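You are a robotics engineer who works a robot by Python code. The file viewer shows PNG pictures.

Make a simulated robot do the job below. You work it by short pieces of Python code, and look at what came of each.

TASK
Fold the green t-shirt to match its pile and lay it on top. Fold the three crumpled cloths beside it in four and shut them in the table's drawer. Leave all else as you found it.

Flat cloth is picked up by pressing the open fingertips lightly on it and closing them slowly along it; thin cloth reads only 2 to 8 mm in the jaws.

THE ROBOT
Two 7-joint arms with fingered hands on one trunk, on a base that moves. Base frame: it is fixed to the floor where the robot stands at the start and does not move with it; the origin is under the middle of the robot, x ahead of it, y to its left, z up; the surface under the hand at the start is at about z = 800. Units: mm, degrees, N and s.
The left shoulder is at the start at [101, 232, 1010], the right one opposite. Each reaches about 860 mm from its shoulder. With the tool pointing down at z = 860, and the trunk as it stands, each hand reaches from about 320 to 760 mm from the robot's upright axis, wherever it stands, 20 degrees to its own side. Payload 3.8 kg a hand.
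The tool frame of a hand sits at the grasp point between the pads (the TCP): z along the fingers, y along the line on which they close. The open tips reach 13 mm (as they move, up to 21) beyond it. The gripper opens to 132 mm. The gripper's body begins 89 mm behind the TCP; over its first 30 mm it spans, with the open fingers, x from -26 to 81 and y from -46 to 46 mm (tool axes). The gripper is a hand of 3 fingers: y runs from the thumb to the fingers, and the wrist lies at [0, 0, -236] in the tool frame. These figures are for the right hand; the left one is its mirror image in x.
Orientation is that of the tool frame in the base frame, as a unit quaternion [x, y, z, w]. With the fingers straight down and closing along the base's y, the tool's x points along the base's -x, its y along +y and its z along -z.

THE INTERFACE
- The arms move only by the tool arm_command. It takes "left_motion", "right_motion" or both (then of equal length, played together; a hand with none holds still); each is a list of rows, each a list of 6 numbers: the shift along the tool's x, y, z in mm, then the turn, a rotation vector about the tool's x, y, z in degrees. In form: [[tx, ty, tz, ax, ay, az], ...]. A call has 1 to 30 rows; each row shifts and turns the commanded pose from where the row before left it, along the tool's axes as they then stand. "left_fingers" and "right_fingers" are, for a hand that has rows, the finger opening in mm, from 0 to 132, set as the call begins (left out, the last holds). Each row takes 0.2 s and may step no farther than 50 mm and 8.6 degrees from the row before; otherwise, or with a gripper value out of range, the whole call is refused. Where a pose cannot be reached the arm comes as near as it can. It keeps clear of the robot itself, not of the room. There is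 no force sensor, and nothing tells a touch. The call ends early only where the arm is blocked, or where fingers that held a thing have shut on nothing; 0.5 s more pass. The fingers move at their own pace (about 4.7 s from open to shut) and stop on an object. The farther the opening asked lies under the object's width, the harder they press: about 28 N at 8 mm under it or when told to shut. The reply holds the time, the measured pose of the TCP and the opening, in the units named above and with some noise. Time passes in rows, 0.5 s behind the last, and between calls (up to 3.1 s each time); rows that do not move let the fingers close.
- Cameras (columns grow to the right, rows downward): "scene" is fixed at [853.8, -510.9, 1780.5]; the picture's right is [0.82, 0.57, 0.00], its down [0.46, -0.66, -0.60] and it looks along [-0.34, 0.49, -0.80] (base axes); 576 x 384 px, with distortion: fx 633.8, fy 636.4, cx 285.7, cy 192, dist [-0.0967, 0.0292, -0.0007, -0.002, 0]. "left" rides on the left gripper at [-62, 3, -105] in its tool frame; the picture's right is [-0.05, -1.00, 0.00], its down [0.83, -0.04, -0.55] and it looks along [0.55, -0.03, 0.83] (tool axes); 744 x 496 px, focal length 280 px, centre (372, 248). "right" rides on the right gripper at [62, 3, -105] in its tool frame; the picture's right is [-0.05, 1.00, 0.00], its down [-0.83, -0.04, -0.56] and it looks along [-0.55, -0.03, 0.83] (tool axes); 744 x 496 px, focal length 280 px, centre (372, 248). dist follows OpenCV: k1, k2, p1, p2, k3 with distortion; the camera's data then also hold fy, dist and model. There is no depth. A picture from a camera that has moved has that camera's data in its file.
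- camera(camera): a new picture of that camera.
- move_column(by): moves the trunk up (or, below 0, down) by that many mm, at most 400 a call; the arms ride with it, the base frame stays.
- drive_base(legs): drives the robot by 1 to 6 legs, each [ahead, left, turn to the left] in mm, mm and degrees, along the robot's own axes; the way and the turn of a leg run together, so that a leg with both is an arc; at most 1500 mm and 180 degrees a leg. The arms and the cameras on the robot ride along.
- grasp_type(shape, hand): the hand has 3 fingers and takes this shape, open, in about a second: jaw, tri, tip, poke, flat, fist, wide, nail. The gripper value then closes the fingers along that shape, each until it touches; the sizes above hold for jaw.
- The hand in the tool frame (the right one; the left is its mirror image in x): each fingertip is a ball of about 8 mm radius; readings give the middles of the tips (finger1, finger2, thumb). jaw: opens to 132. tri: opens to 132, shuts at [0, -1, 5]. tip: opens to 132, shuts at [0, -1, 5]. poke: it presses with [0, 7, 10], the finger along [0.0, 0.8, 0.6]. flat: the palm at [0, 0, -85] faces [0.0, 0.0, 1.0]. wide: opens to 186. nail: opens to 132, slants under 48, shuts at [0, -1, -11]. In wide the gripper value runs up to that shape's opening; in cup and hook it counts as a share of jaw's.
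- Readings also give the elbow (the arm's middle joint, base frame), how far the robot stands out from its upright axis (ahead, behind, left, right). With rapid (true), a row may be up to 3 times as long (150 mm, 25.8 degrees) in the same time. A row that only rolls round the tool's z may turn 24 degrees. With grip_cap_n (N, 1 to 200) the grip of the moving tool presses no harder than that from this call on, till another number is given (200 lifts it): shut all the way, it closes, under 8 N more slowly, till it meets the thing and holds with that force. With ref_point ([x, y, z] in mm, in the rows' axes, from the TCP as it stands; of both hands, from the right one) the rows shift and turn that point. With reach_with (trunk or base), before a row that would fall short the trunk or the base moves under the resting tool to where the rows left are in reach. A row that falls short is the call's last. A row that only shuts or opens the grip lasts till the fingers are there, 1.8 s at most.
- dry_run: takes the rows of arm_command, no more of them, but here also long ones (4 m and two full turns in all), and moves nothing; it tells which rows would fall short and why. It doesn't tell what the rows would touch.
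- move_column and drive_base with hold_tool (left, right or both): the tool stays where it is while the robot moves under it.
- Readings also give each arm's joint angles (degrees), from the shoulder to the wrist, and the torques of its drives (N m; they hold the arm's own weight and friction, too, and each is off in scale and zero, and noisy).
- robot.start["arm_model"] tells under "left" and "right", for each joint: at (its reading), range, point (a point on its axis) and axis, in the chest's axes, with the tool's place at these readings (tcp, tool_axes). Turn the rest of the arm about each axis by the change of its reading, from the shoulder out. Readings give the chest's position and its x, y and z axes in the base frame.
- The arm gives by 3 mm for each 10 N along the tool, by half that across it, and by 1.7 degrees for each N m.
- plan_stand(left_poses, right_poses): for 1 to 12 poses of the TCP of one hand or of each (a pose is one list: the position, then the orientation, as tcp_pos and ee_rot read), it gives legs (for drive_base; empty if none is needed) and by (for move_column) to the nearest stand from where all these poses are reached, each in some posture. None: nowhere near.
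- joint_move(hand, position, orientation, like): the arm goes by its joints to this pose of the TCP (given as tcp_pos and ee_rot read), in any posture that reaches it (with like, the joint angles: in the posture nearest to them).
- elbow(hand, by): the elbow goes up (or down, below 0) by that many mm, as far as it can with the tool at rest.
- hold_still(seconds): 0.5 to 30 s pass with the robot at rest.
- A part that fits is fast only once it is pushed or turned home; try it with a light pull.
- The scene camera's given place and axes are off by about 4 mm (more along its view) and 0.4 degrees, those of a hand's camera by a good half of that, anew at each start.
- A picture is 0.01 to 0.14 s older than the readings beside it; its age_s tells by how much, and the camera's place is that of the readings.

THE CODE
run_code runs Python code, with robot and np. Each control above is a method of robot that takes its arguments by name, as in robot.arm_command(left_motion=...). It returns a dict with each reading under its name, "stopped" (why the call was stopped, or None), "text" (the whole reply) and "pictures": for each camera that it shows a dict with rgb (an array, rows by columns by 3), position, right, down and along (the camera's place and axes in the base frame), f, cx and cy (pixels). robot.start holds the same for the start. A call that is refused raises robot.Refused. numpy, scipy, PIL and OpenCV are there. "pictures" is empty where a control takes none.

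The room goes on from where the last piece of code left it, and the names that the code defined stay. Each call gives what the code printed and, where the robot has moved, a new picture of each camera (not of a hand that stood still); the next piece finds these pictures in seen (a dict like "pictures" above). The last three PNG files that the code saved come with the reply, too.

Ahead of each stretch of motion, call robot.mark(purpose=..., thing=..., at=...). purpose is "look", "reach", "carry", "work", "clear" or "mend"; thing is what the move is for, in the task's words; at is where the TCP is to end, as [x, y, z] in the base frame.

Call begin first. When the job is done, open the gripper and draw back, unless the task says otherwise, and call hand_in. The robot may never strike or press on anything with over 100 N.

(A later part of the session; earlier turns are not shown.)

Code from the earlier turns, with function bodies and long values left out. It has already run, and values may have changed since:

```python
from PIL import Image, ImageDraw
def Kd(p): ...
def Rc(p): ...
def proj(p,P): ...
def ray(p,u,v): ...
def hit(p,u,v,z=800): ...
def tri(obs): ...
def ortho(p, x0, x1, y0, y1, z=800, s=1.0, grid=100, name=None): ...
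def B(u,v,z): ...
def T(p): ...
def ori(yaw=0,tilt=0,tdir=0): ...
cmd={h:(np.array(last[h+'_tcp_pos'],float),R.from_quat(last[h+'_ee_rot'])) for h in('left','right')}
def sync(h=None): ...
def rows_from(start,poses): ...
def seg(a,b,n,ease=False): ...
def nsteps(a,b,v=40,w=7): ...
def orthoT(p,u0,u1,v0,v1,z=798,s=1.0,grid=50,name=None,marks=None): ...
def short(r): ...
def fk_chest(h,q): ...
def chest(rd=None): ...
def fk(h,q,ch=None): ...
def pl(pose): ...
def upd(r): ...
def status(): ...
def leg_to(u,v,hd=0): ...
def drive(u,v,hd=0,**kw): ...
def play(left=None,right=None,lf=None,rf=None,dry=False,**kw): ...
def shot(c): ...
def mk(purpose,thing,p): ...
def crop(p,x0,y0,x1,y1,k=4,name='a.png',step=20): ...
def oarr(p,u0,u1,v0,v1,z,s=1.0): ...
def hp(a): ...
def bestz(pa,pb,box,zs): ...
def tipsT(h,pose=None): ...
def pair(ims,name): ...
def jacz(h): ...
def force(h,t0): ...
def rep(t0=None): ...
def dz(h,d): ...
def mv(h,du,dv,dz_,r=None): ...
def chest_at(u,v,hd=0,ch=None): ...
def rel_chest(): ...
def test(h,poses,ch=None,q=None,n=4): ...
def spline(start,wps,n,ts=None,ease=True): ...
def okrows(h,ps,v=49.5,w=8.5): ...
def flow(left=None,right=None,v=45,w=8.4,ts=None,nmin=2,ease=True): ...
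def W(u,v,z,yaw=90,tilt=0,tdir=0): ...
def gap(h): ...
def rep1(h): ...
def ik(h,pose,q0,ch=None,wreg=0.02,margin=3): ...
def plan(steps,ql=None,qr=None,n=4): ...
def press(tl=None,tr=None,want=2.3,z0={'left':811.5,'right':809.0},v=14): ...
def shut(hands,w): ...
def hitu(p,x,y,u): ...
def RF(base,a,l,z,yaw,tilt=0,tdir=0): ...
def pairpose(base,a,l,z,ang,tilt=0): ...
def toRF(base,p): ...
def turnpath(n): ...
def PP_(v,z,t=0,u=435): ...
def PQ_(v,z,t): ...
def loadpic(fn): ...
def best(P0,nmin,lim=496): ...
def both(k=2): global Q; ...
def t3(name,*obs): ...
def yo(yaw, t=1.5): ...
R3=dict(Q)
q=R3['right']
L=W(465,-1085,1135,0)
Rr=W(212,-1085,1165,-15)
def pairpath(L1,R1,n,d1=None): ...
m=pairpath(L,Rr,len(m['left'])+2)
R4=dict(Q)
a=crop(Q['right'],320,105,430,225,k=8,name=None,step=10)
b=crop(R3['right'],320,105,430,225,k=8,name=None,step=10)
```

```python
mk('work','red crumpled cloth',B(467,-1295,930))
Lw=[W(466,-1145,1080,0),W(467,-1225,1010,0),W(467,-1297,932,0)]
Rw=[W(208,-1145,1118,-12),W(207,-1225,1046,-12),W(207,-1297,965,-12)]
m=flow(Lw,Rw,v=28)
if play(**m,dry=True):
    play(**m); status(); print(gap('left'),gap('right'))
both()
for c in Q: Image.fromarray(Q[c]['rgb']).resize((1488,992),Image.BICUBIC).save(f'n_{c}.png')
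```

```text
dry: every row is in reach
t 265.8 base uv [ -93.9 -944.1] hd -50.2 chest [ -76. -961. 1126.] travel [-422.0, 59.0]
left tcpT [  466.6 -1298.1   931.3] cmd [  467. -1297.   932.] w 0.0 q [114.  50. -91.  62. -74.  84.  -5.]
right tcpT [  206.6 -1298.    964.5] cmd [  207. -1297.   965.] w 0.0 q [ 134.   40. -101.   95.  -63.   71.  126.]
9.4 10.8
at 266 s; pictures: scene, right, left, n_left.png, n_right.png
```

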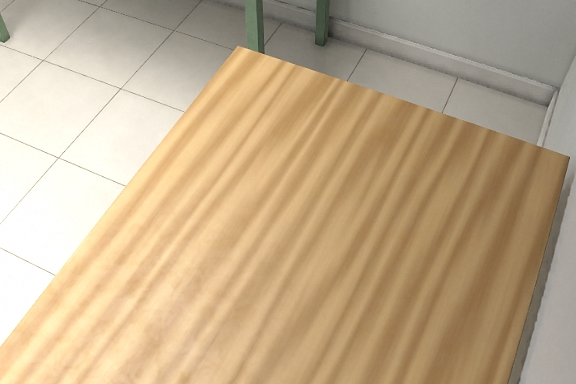

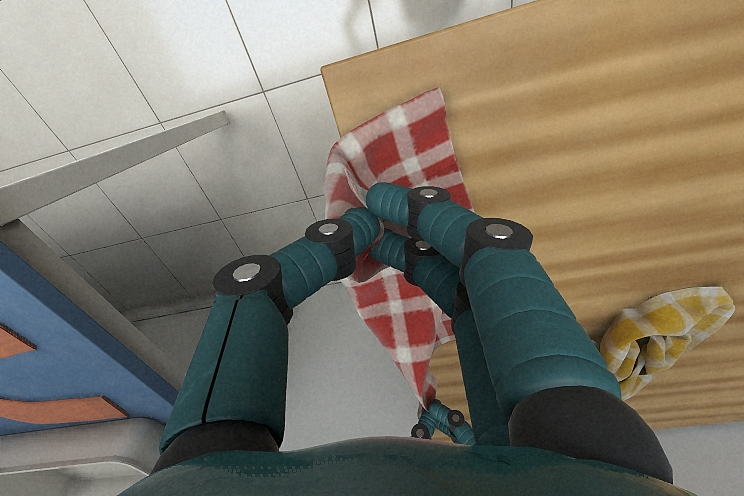

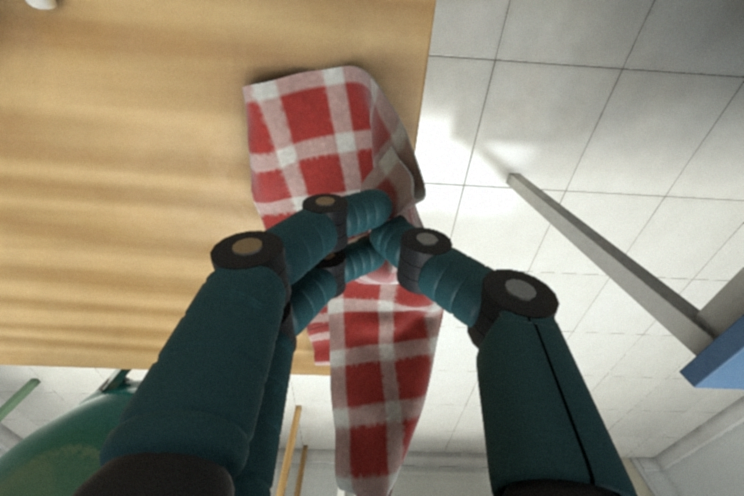

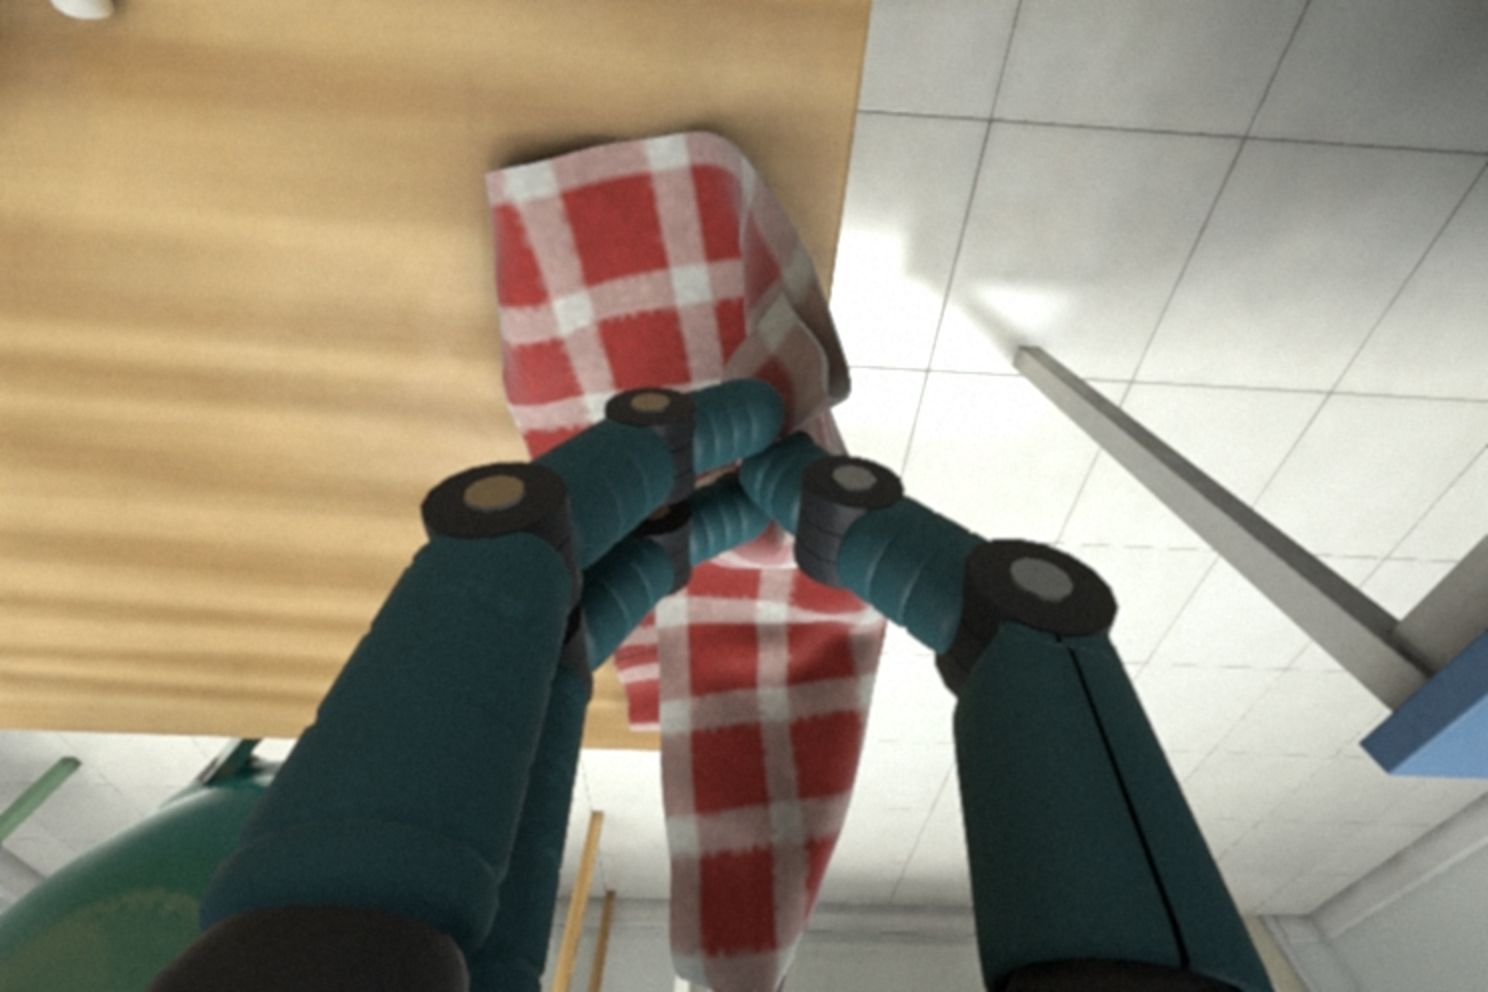

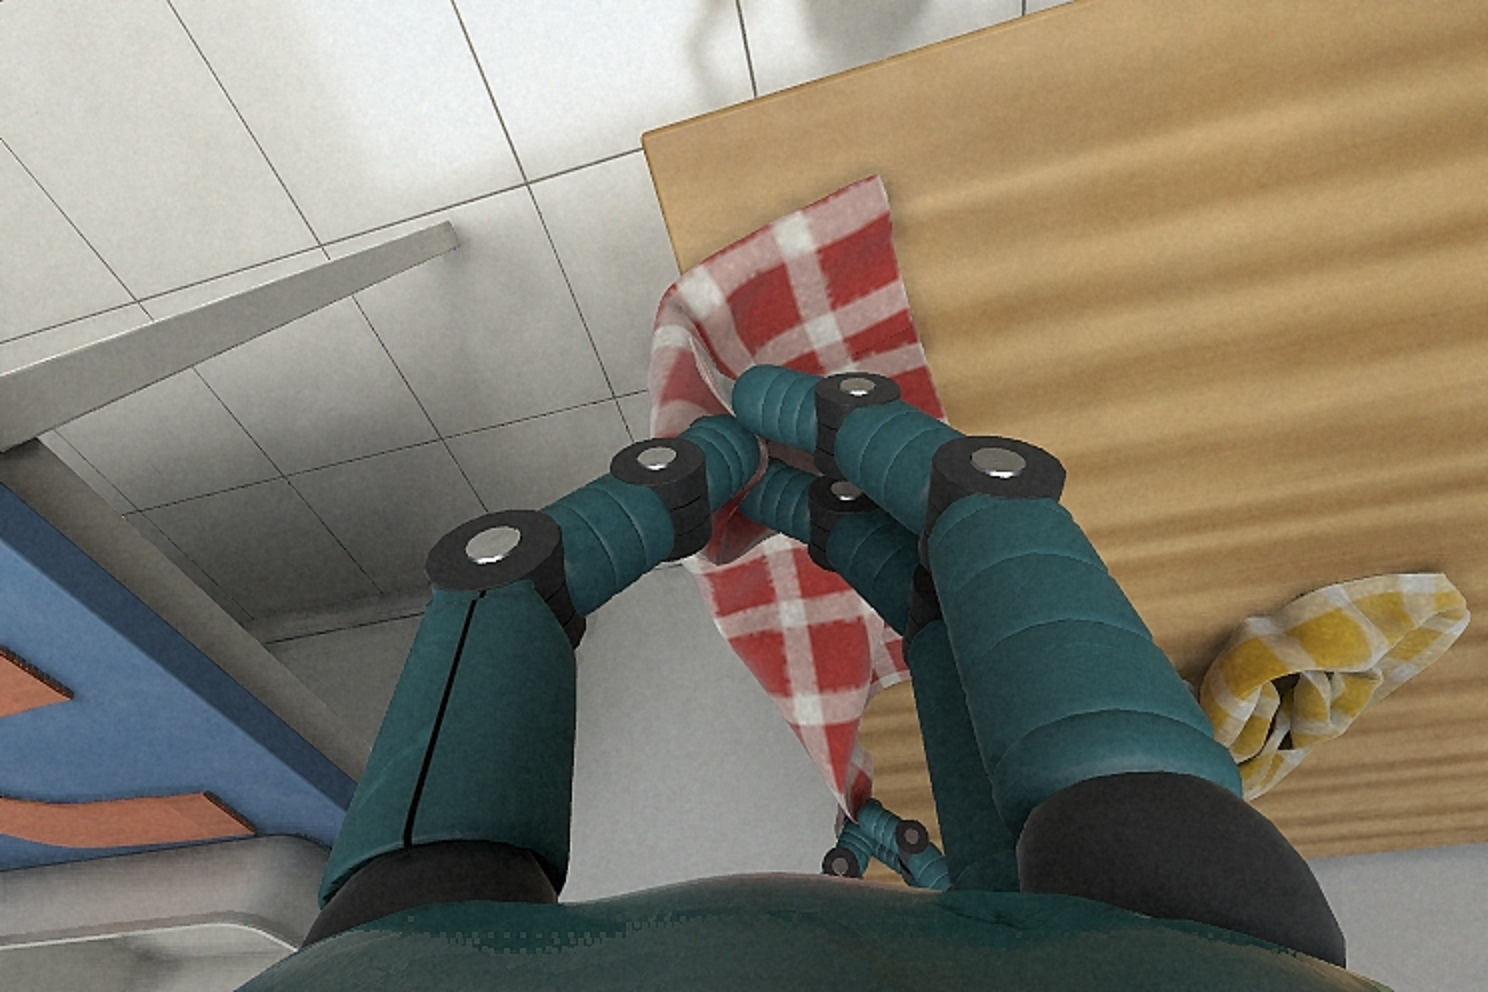

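```python
R5=dict(Q)
crop(Q['left'],225,45,445,265,k=5,name='a.png',step=10)
crop(Q['right'],310,70,490,250,k=6,name='b.png',step=10)
a=orthoT(Q['left'],140,560,-1350,-1100,z=803,s=2.5,grid=20); b=orthoT(Q['right'],140,560,-1350,-1100,z=803,s=2.5,grid=20)
pair([a,b],'c.png')
```

```text
at 266 s; pictures: a.png, b.png, c.png
```

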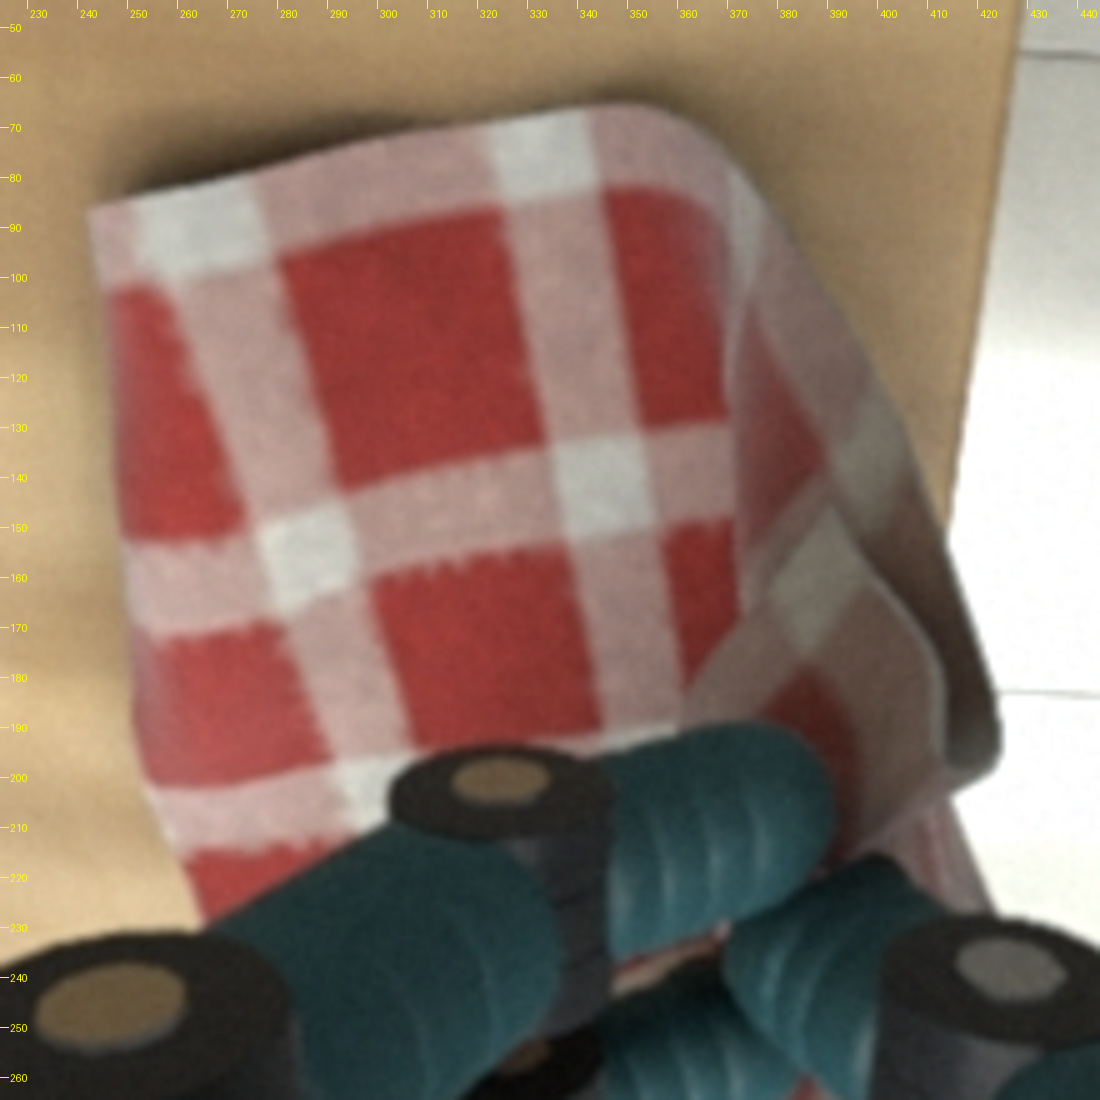

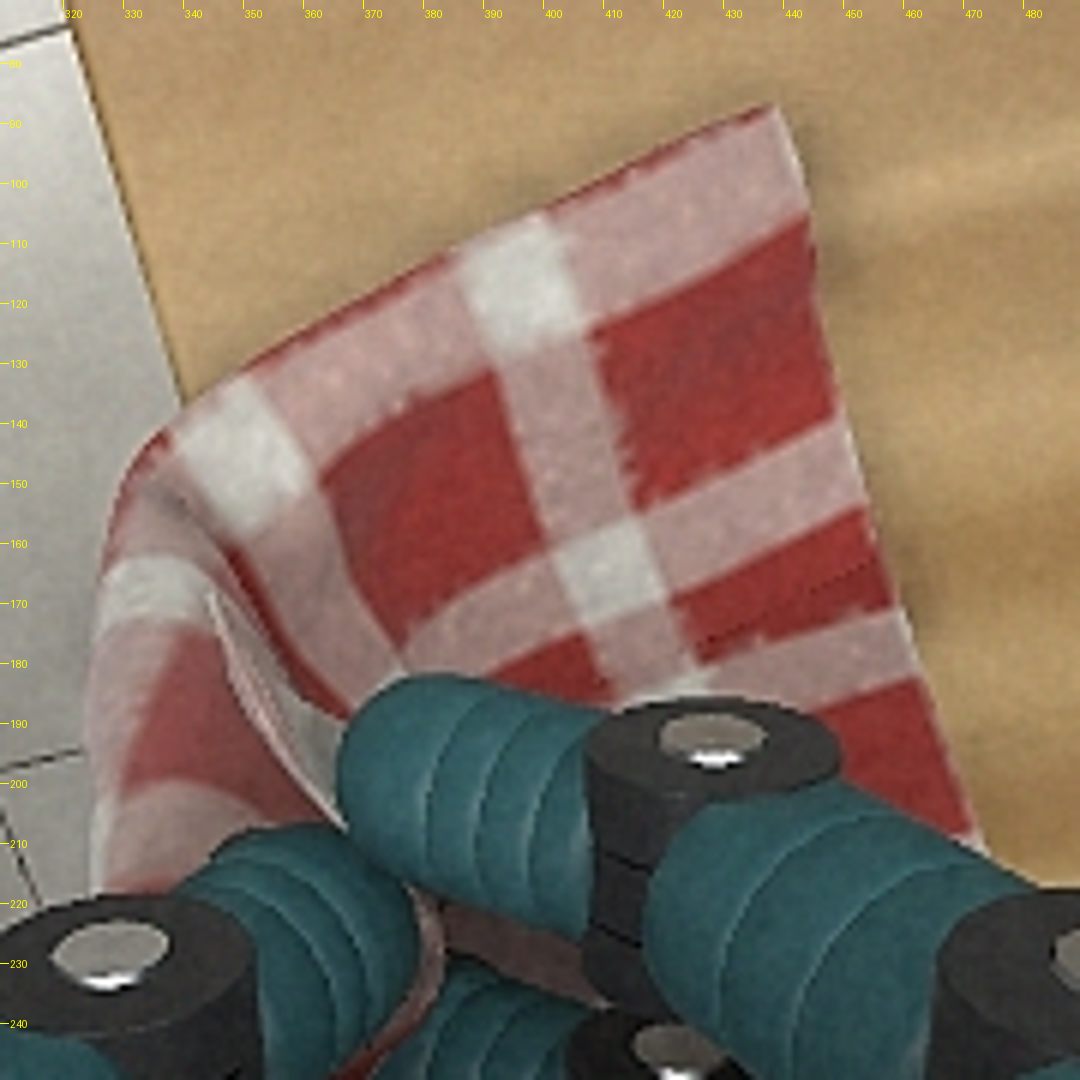

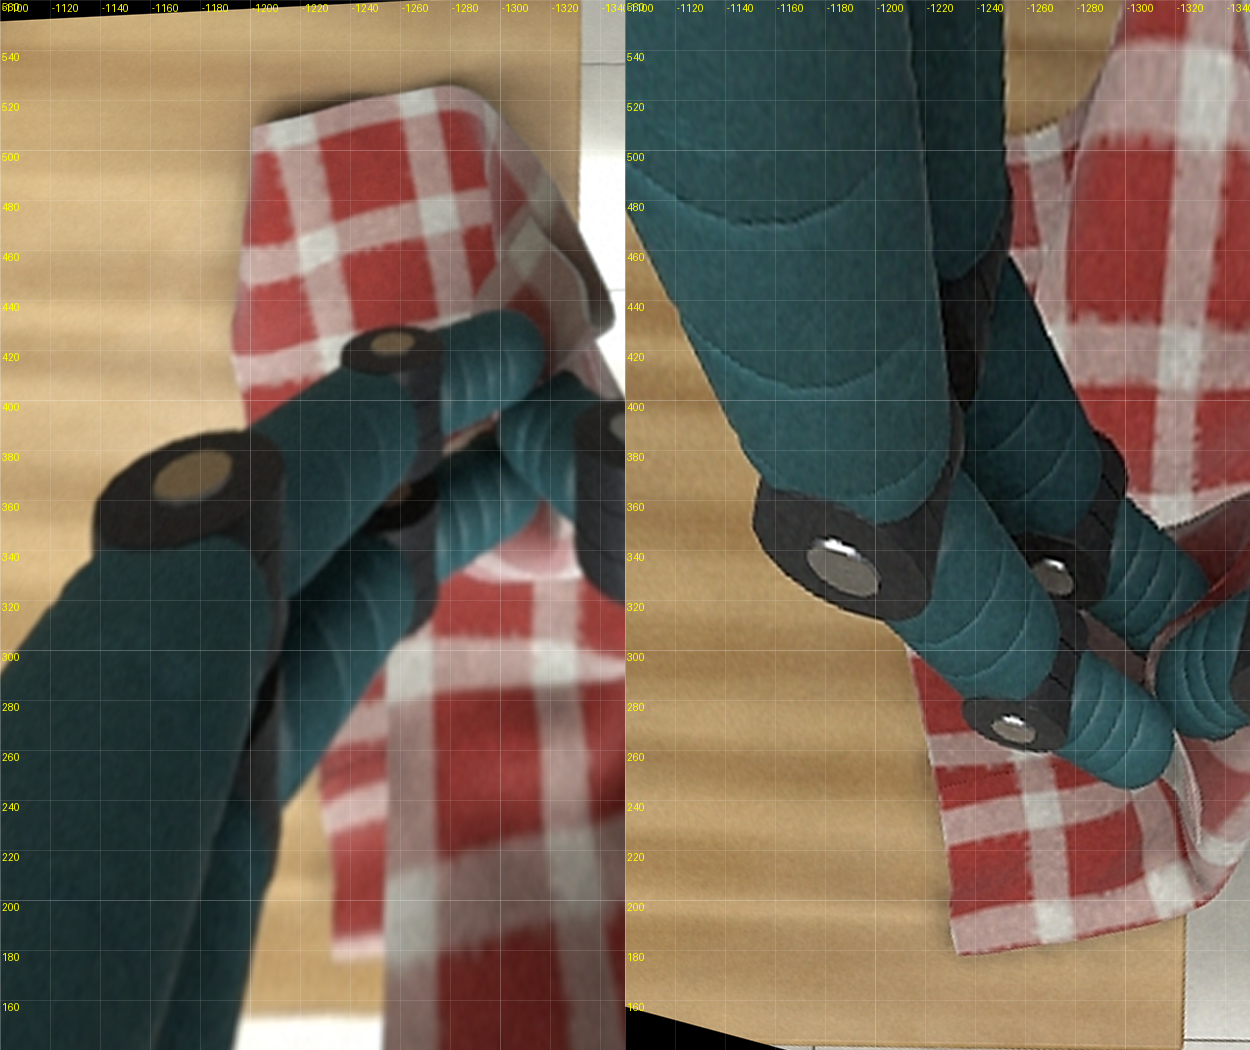

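```python
a=crop(R5['left'],290,260,460,496,k=4,name=None,step=10); b=crop(R5['right'],320,240,490,476,k=4,name=None,step=10)
pair([a,b],'a.png')
a=crop(R4['left'],290,260,460,496,k=4,name=None,step=10); b=crop(R4['right'],320,240,490,476,k=4,name=None,step=10)
pair([a,b],'b.png')
a=crop(R3['left'],290,260,460,496,k=4,name=None,step=10); b=crop(R3['right'],320,240,490,476,k=4,name=None,step=10)
pair([a,b],'c.png')
```

```text
at 266 s; pictures: a.png, b.png, c.png
```

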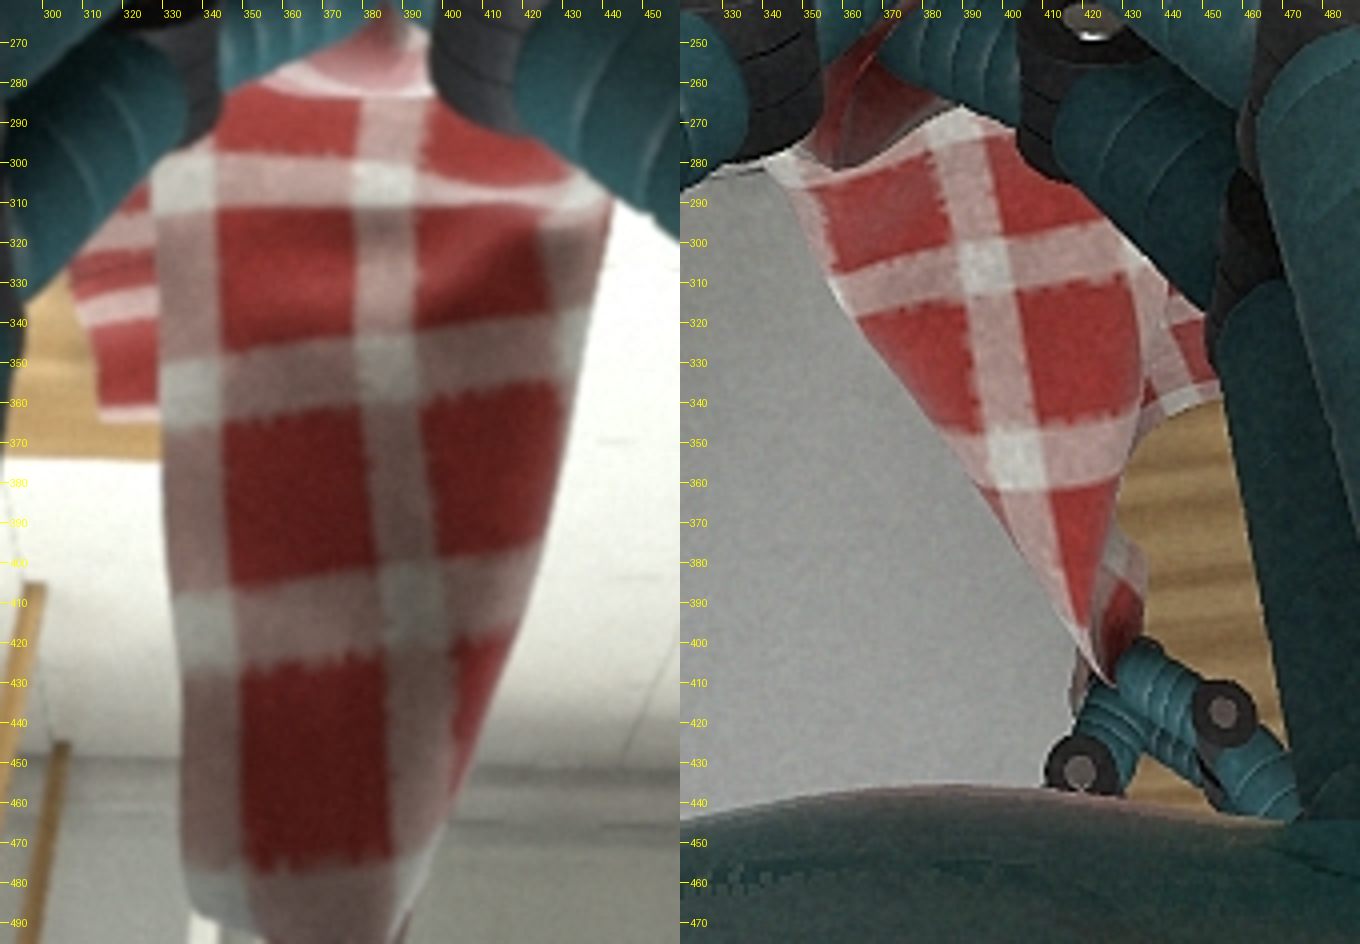

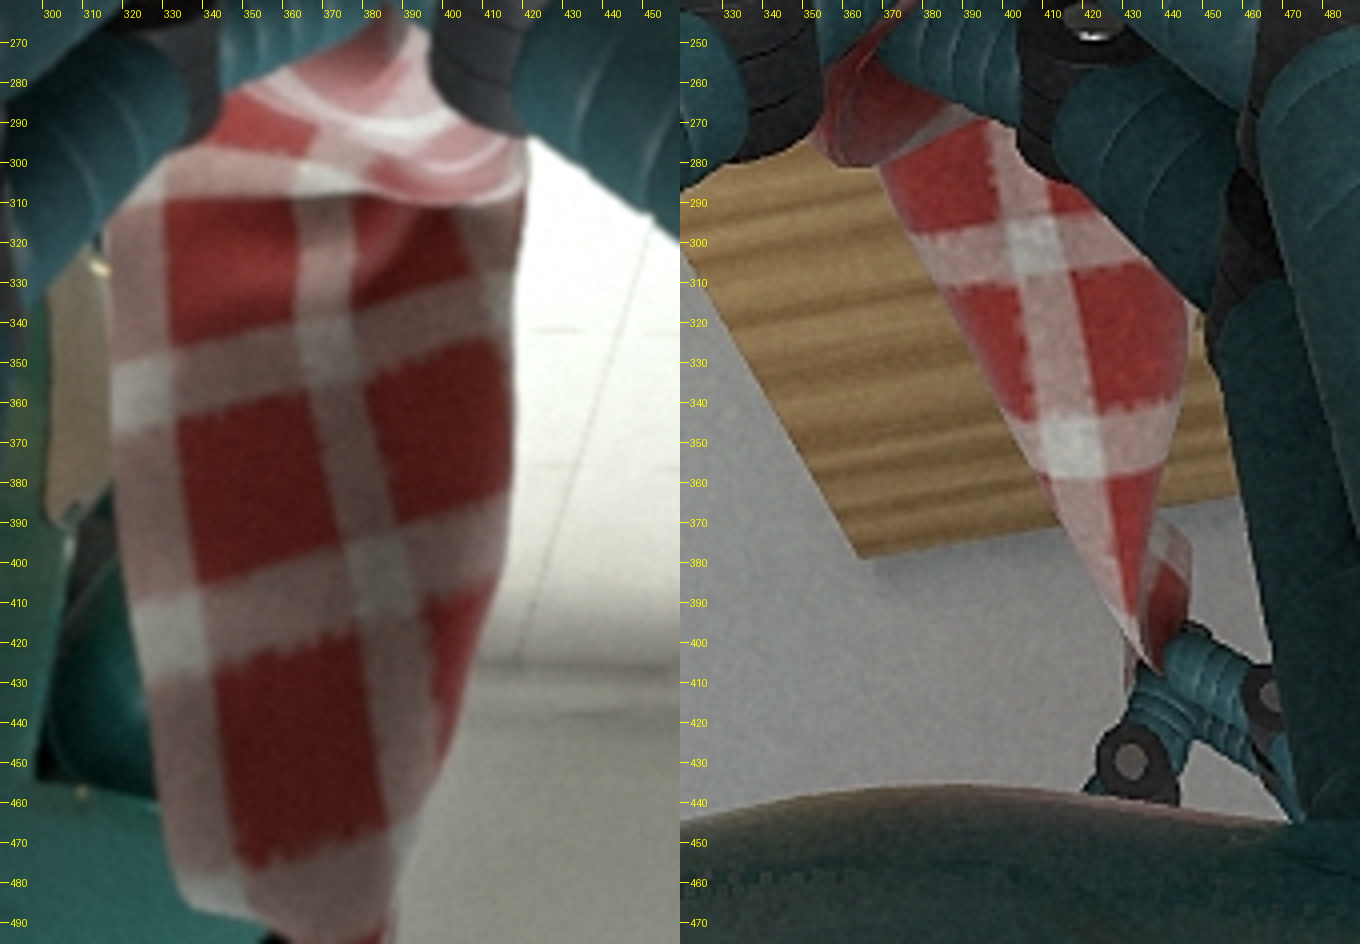

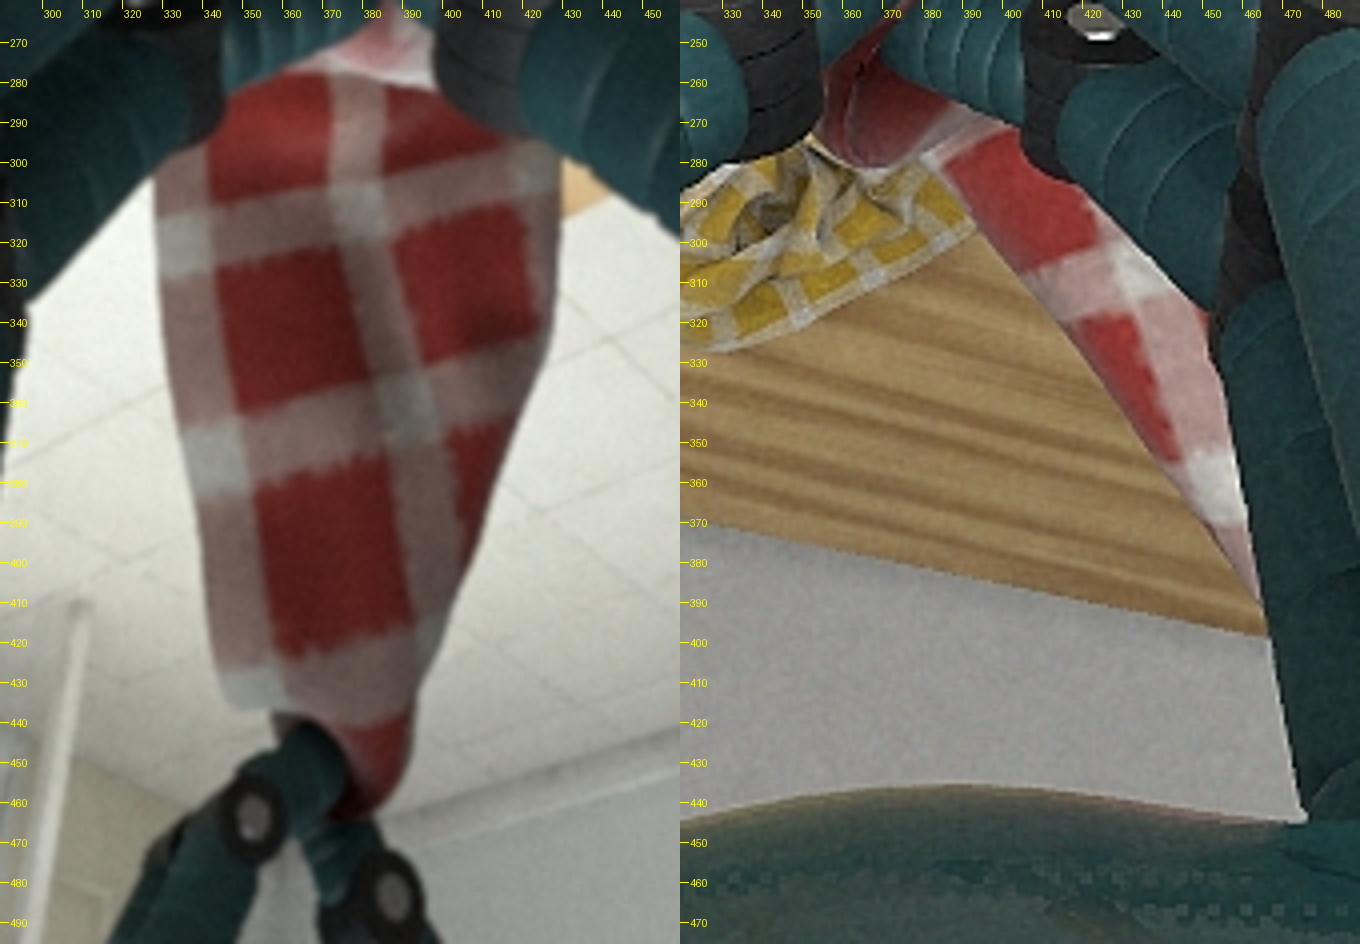

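```python
l,r_=R5['left'],R5['right']
La=[(385,305),(386,351),(390,409),(392,480)]; Ra=[(420,400),(403,354),(395,306),(388,270)]
for off in(1,2,3):
    P=[t3(f'off{off}',(l,*La[i]),(r_,*Ra[i+off])) for i in range(4-off)]
    print([round(np.linalg.norm(P[i]-P[i+1]),1) for i in range(len(P)-1)])
t3('bottom right corner',(l,314,365),(r_,438.5,86.5))
t3('bottom left stripe5',(l,265,92),(r_,445,338))
```

```text
off1 [  388.4 -1312.9   896.2] [[3.0, 0.5], [2.0, -0.6]]
off1 [  329.3 -1313.    888.9] [[-4.2, -0.7], [-3.7, 1.1]]
off1 [  274.4 -1313.8   907. ] [[-11.3, -2.0], [-12.8, 4.4]]
[np.float64(59.6), np.float64(57.8)]
off2 [  355.5 -1313.9   862.6] [[-0.7, -0.1], [-0.5, 0.1]]
off2 [  303.  -1314.    869.2] [[-5.6, -0.8], [-5.6, 1.7]]
[np.float64(52.9)]
off3 [  328.9 -1315.3   835.6] [[-2.2, -0.3], [-2.0, 0.6]]
[]
bottom right corner [  177.8 -1232.7   804. ] [[0.3, -0.0], [0.6, -0.1]]
bottom left stripe5 [  503.4 -1243.8   810.2] [[35.3, 7.9], [17.0, 3.3]]
at 266 s; pictures: none, as the robot has not moved
```

```python
mk('mend','red crumpled cloth',B(275,-1155,1170))
c=np.array([166.,-1254.]); e=np.array([0.768,0.640])
L1=W(*(c+e*147),1170,39.8); R1_=W(*(c-e*147),1185,28)
Lw=[W(455,-1290,1030,2),W(390,-1230,1140,18),L1]
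Rw=[W(183,-1300,1055,-10),W(112,-1325,1158,6),R1_]
m=flow(Lw,Rw,v=34)
print([round(np.linalg.norm(a[0]-b[0])) for a,b in zip(m['left'],m['right'])])
if play(**m,dry=True):
    play(**m); status(); print(gap('left'),gap('right'))
both()
for c_ in Q: Image.fromarray(Q[c_]['rgb']).resize((1488,992),Image.BICUBIC).save(f'n_{c_}.png')
```

```text
[263, 264, 265, 267, 269, 270, 270, 272, 275, 279, 282, 284, 286, 289, 292, 294]
dry: every row is in reach
t 269.5 base uv [ -93.9 -944.1] hd -50.2 chest [ -76. -962. 1125.] travel [-422.0, 59.0]
left tcpT [  278.1 -1161.3  1169.7] cmd [  278.9 -1159.9  1170. ] w 0.0 q [146.  69. -86. 102. -52. 101.  67.]
right tcpT [   51.8 -1349.4  1184.9] cmd [   53.1 -1348.1  1185. ] w 0.0 q [146.  69. -85. 100. -52. 103.  78.]
8.8 9.7
at 269 s; pictures: scene, right, left, n_left.png, n_right.png
```

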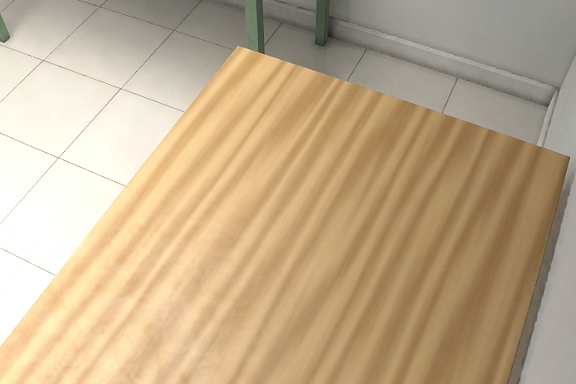

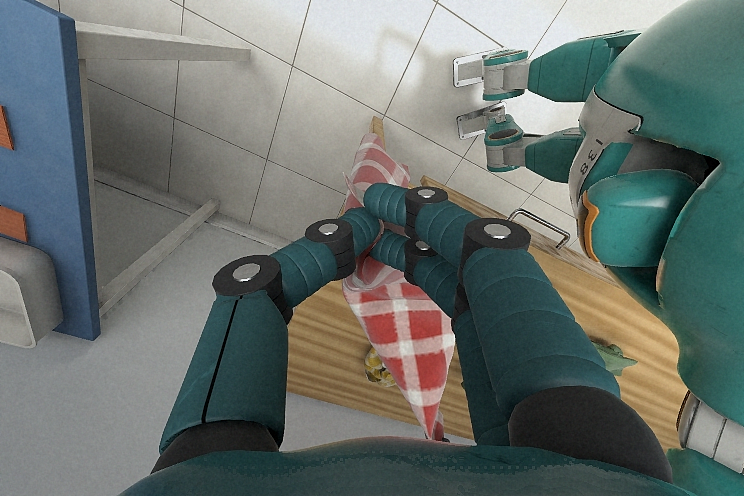

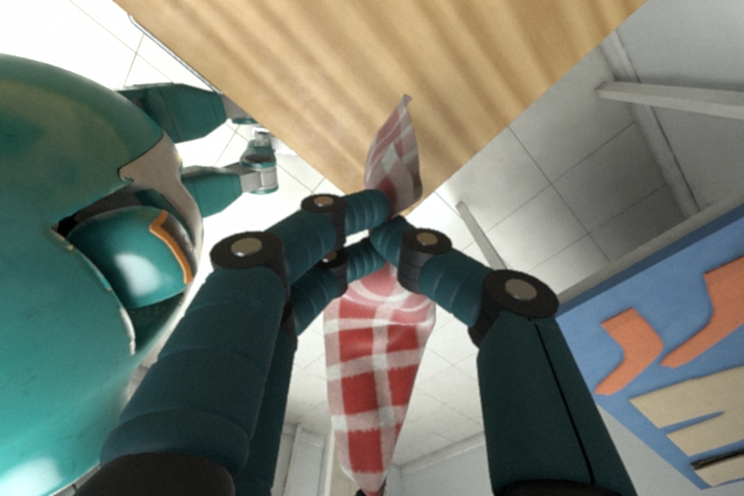

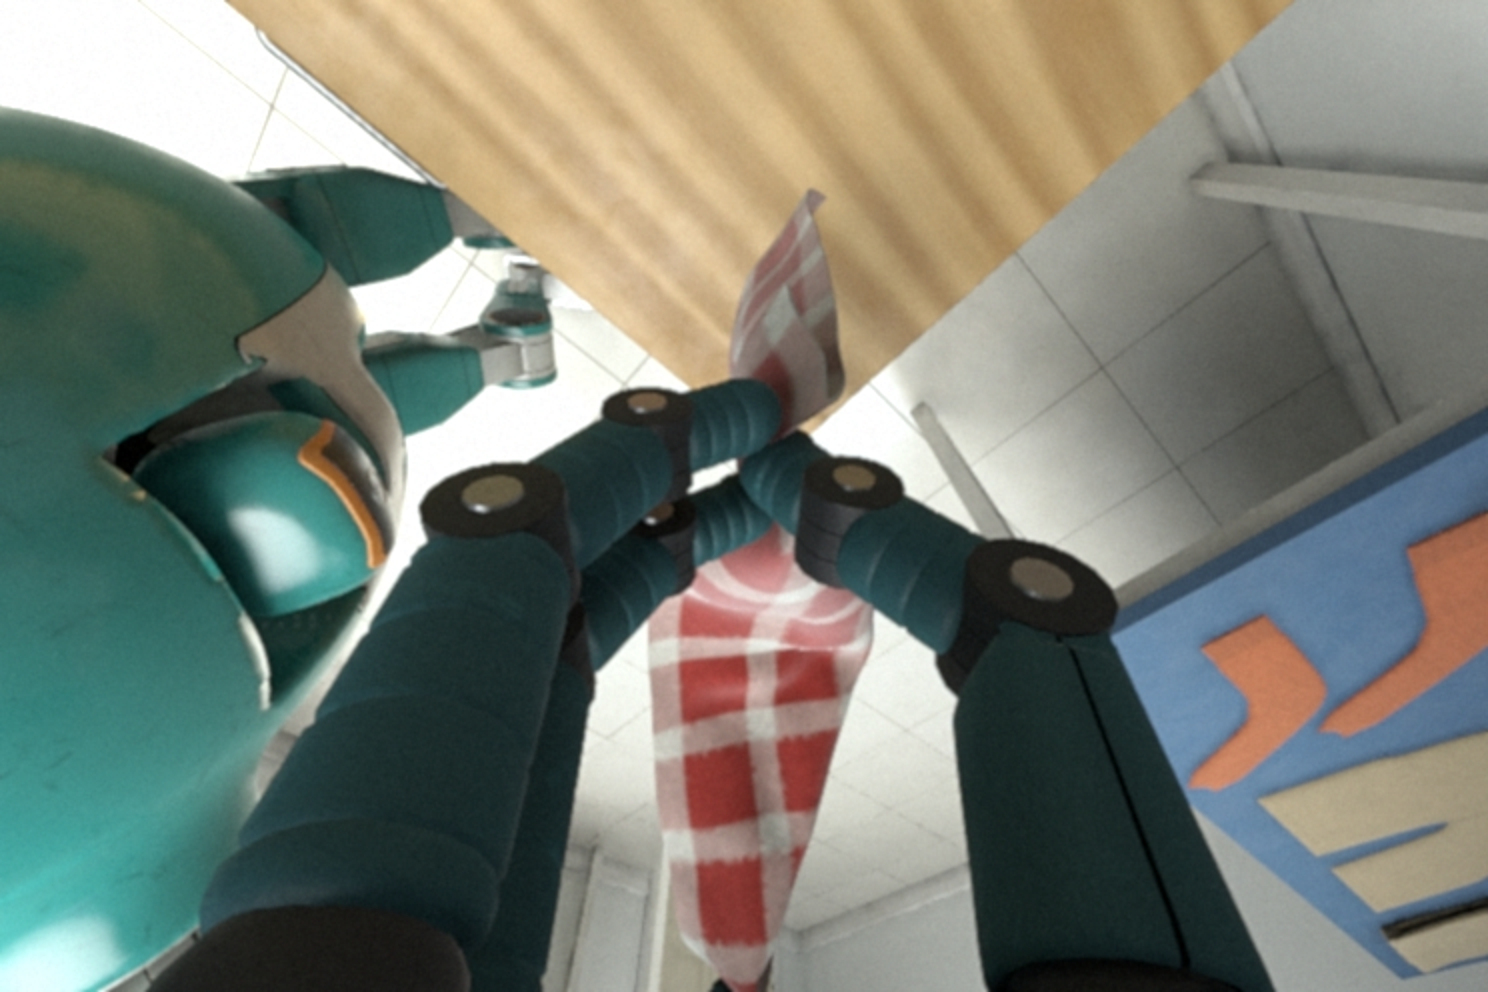

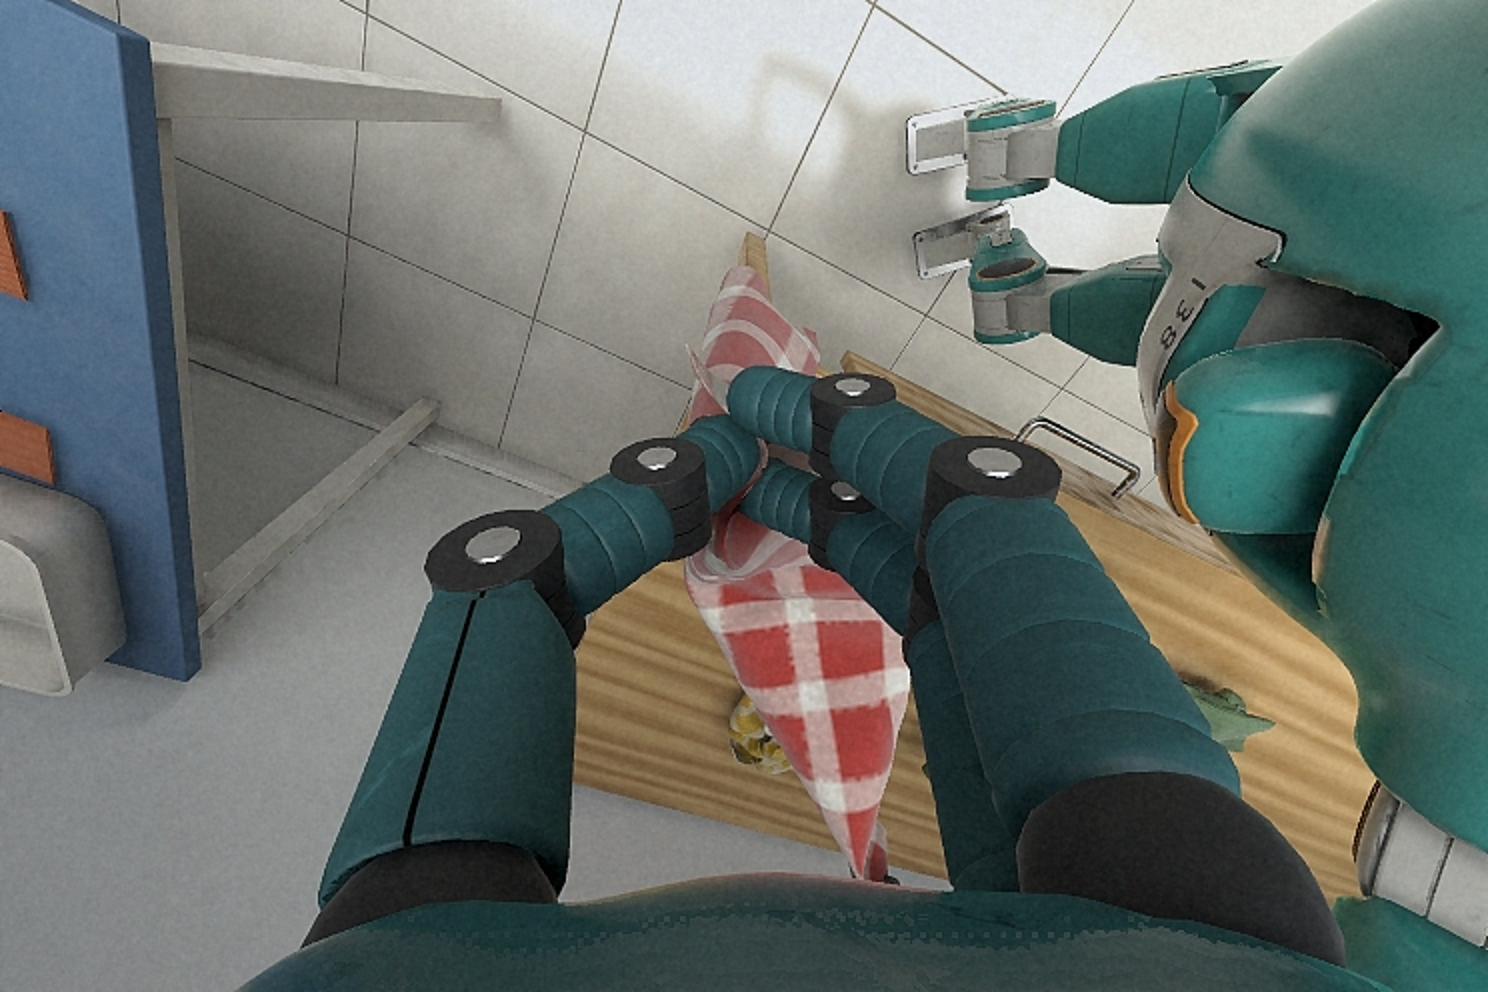

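```python
R6=dict(Q); l,r_=Q['left'],Q['right']
a=crop(l,290,260,460,496,k=4,name=None,step=10); b=crop(r_,320,240,490,476,k=4,name=None,step=10)
pair([a,b],'a.png')
La=[(381,322),(381,361),(383,416),(380,477)]; Ra=[(430,433),(416,398),(406,347),(400,305)]
for off in(1,2,3):
    P=[t3(f'off{off}',(l,*La[i]),(r_,*Ra[i+off])) for i in range(4-off)]
    print([round(np.linalg.norm(P[i]-P[i+1]),1) for i in range(len(P)-1)], 'to L',np.linalg.norm(P[0]-T(cmd['left'][0])).round(),'to R',np.linalg.norm(P[-1]-T(cmd['right'][0])).round())
for h,(x,y) in(('left',(408,96)),('right',(372,133))):
    print(h,[(z,np.round(T(hit(Q[h],x,y,z))[:2]).tolist()) for z in(920,880,840)])
```

```text
off1 [  221.3 -1222.8  1145.1] [[1.2, 0.2], [0.8, -0.2]]
off1 [  175.3 -1261.9  1132.2] [[-3.8, -0.6], [-3.4, 1.0]]
off1 [  126.6 -1301.9  1144.3] [[-10.3, -1.7], [-12.4, 3.9]]
[np.float64(61.7), np.float64(64.2)] to L 89.0 to R 96.0
off2 [  195.2 -1246.5  1113.1] [[-1.2, -0.2], [-1.0, 0.3]]
off2 [  152.1 -1281.2  1111. ] [[-6.1, -0.9], [-6.3, 1.8]]
[np.float64(55.4)] to L 133.0 to R 141.0
off3 [  172.  -1265.9  1085.7] [[-3.8, -0.5], [-3.5, 1.0]]
[] to L 173.0 to R 175.0
left [(920, [328.0, -1169.0]), (880, [329.0, -1175.0]), (840, [329.0, -1180.0])]
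right [(920, [62.0, -1344.0]), (880, [70.0, -1341.0]), (840, [77.0, -1338.0])]
at 269 s; pictures: a.png
```

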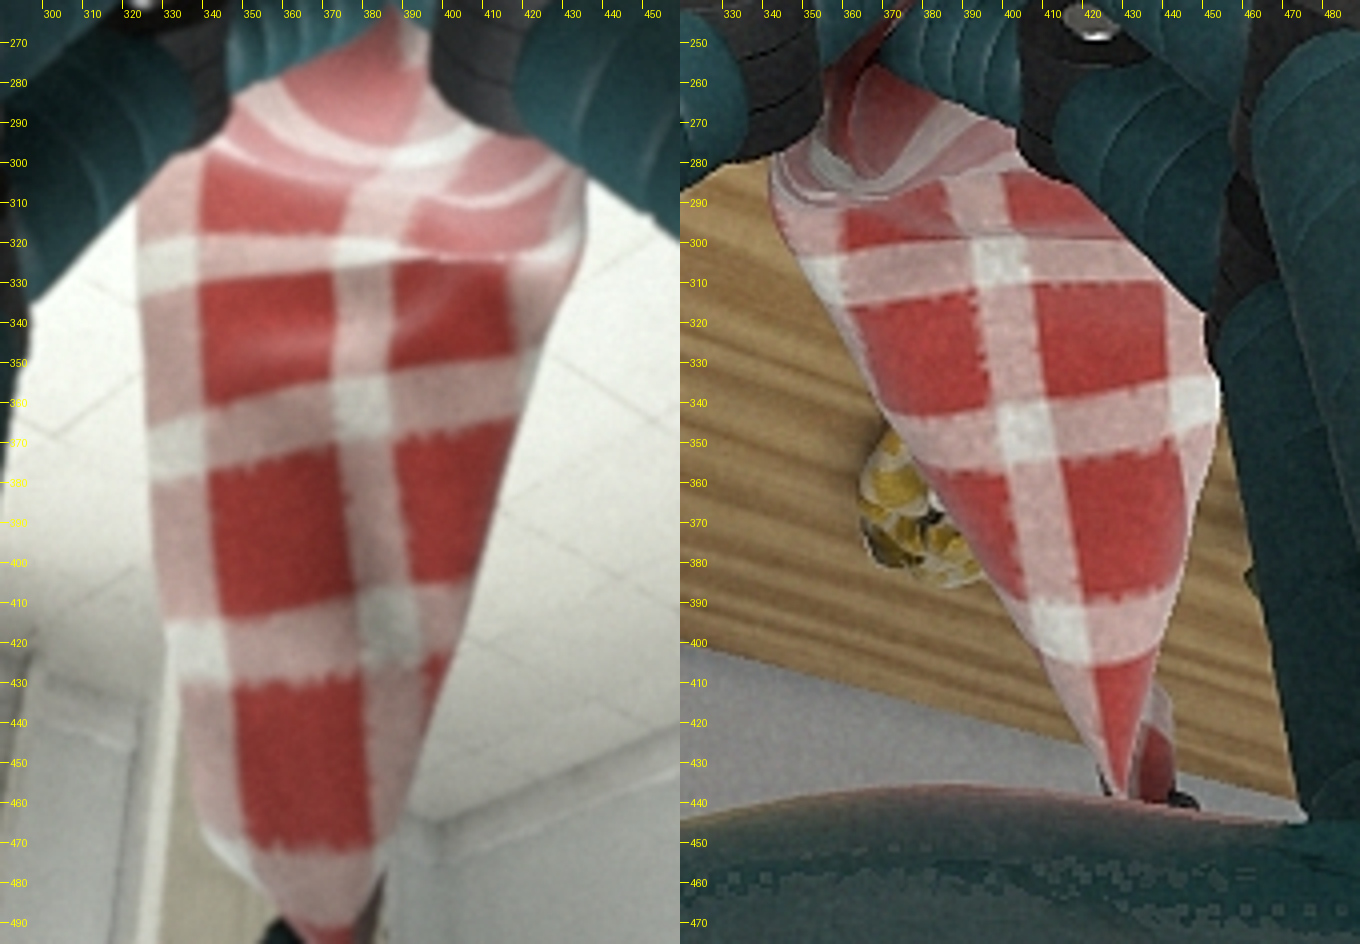

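```python
mk('carry','red crumpled cloth',B(100,-918,1060))
drive(-285,-1080,0); status()
L1=W(100,-918,1060,90); R1_=W(100,-1242,1072,78)
m=pairpath(L1,R1_,6)
if play(**m,dry=True):
    play(**m); status(); print(gap('left'),gap('right'))
both()
for c_ in Q: Image.fromarray(Q[c_]['rgb']).resize((1488,992),Image.BICUBIC).save(f'n_{c_}.png')
```

```text
t 272.4 base uv [ -286.  -1070.7] hd -0.1 chest [ -259. -1073.  1125.] travel [-422.0, 60.0]
left tcpT [ 120.7 -929.1 1169.6] cmd [ 120.7 -929.1 1169.6] w 0.0 q [146.  69. -86. 102. -52. 101.  67.]
right tcpT [  120.4 -1222.8  1184.9] cmd [  120.4 -1222.8  1184.9] w 0.0 q [146.  69. -85. 100. -52. 103.  78.]
dry: every row is in reach
t 274.1 base uv [ -286.1 -1070.9] hd 0.0 chest [ -259. -1074.  1125.] travel [-422.0, 60.0]
left tcpT [ 100.2 -918.8 1059.7] cmd [ 100. -918. 1060.] w 0.0 q [137.  74. -90. 121. -60.  86.  73.]
right tcpT [   99.9 -1242.2  1071. ] cmd [  100. -1242.  1072.] w 0.0 q [138.  76. -89. 120. -59.  89.  83.]
8.4 10.1
at 274 s; pictures: scene, right, left, n_left.png, n_right.png
```

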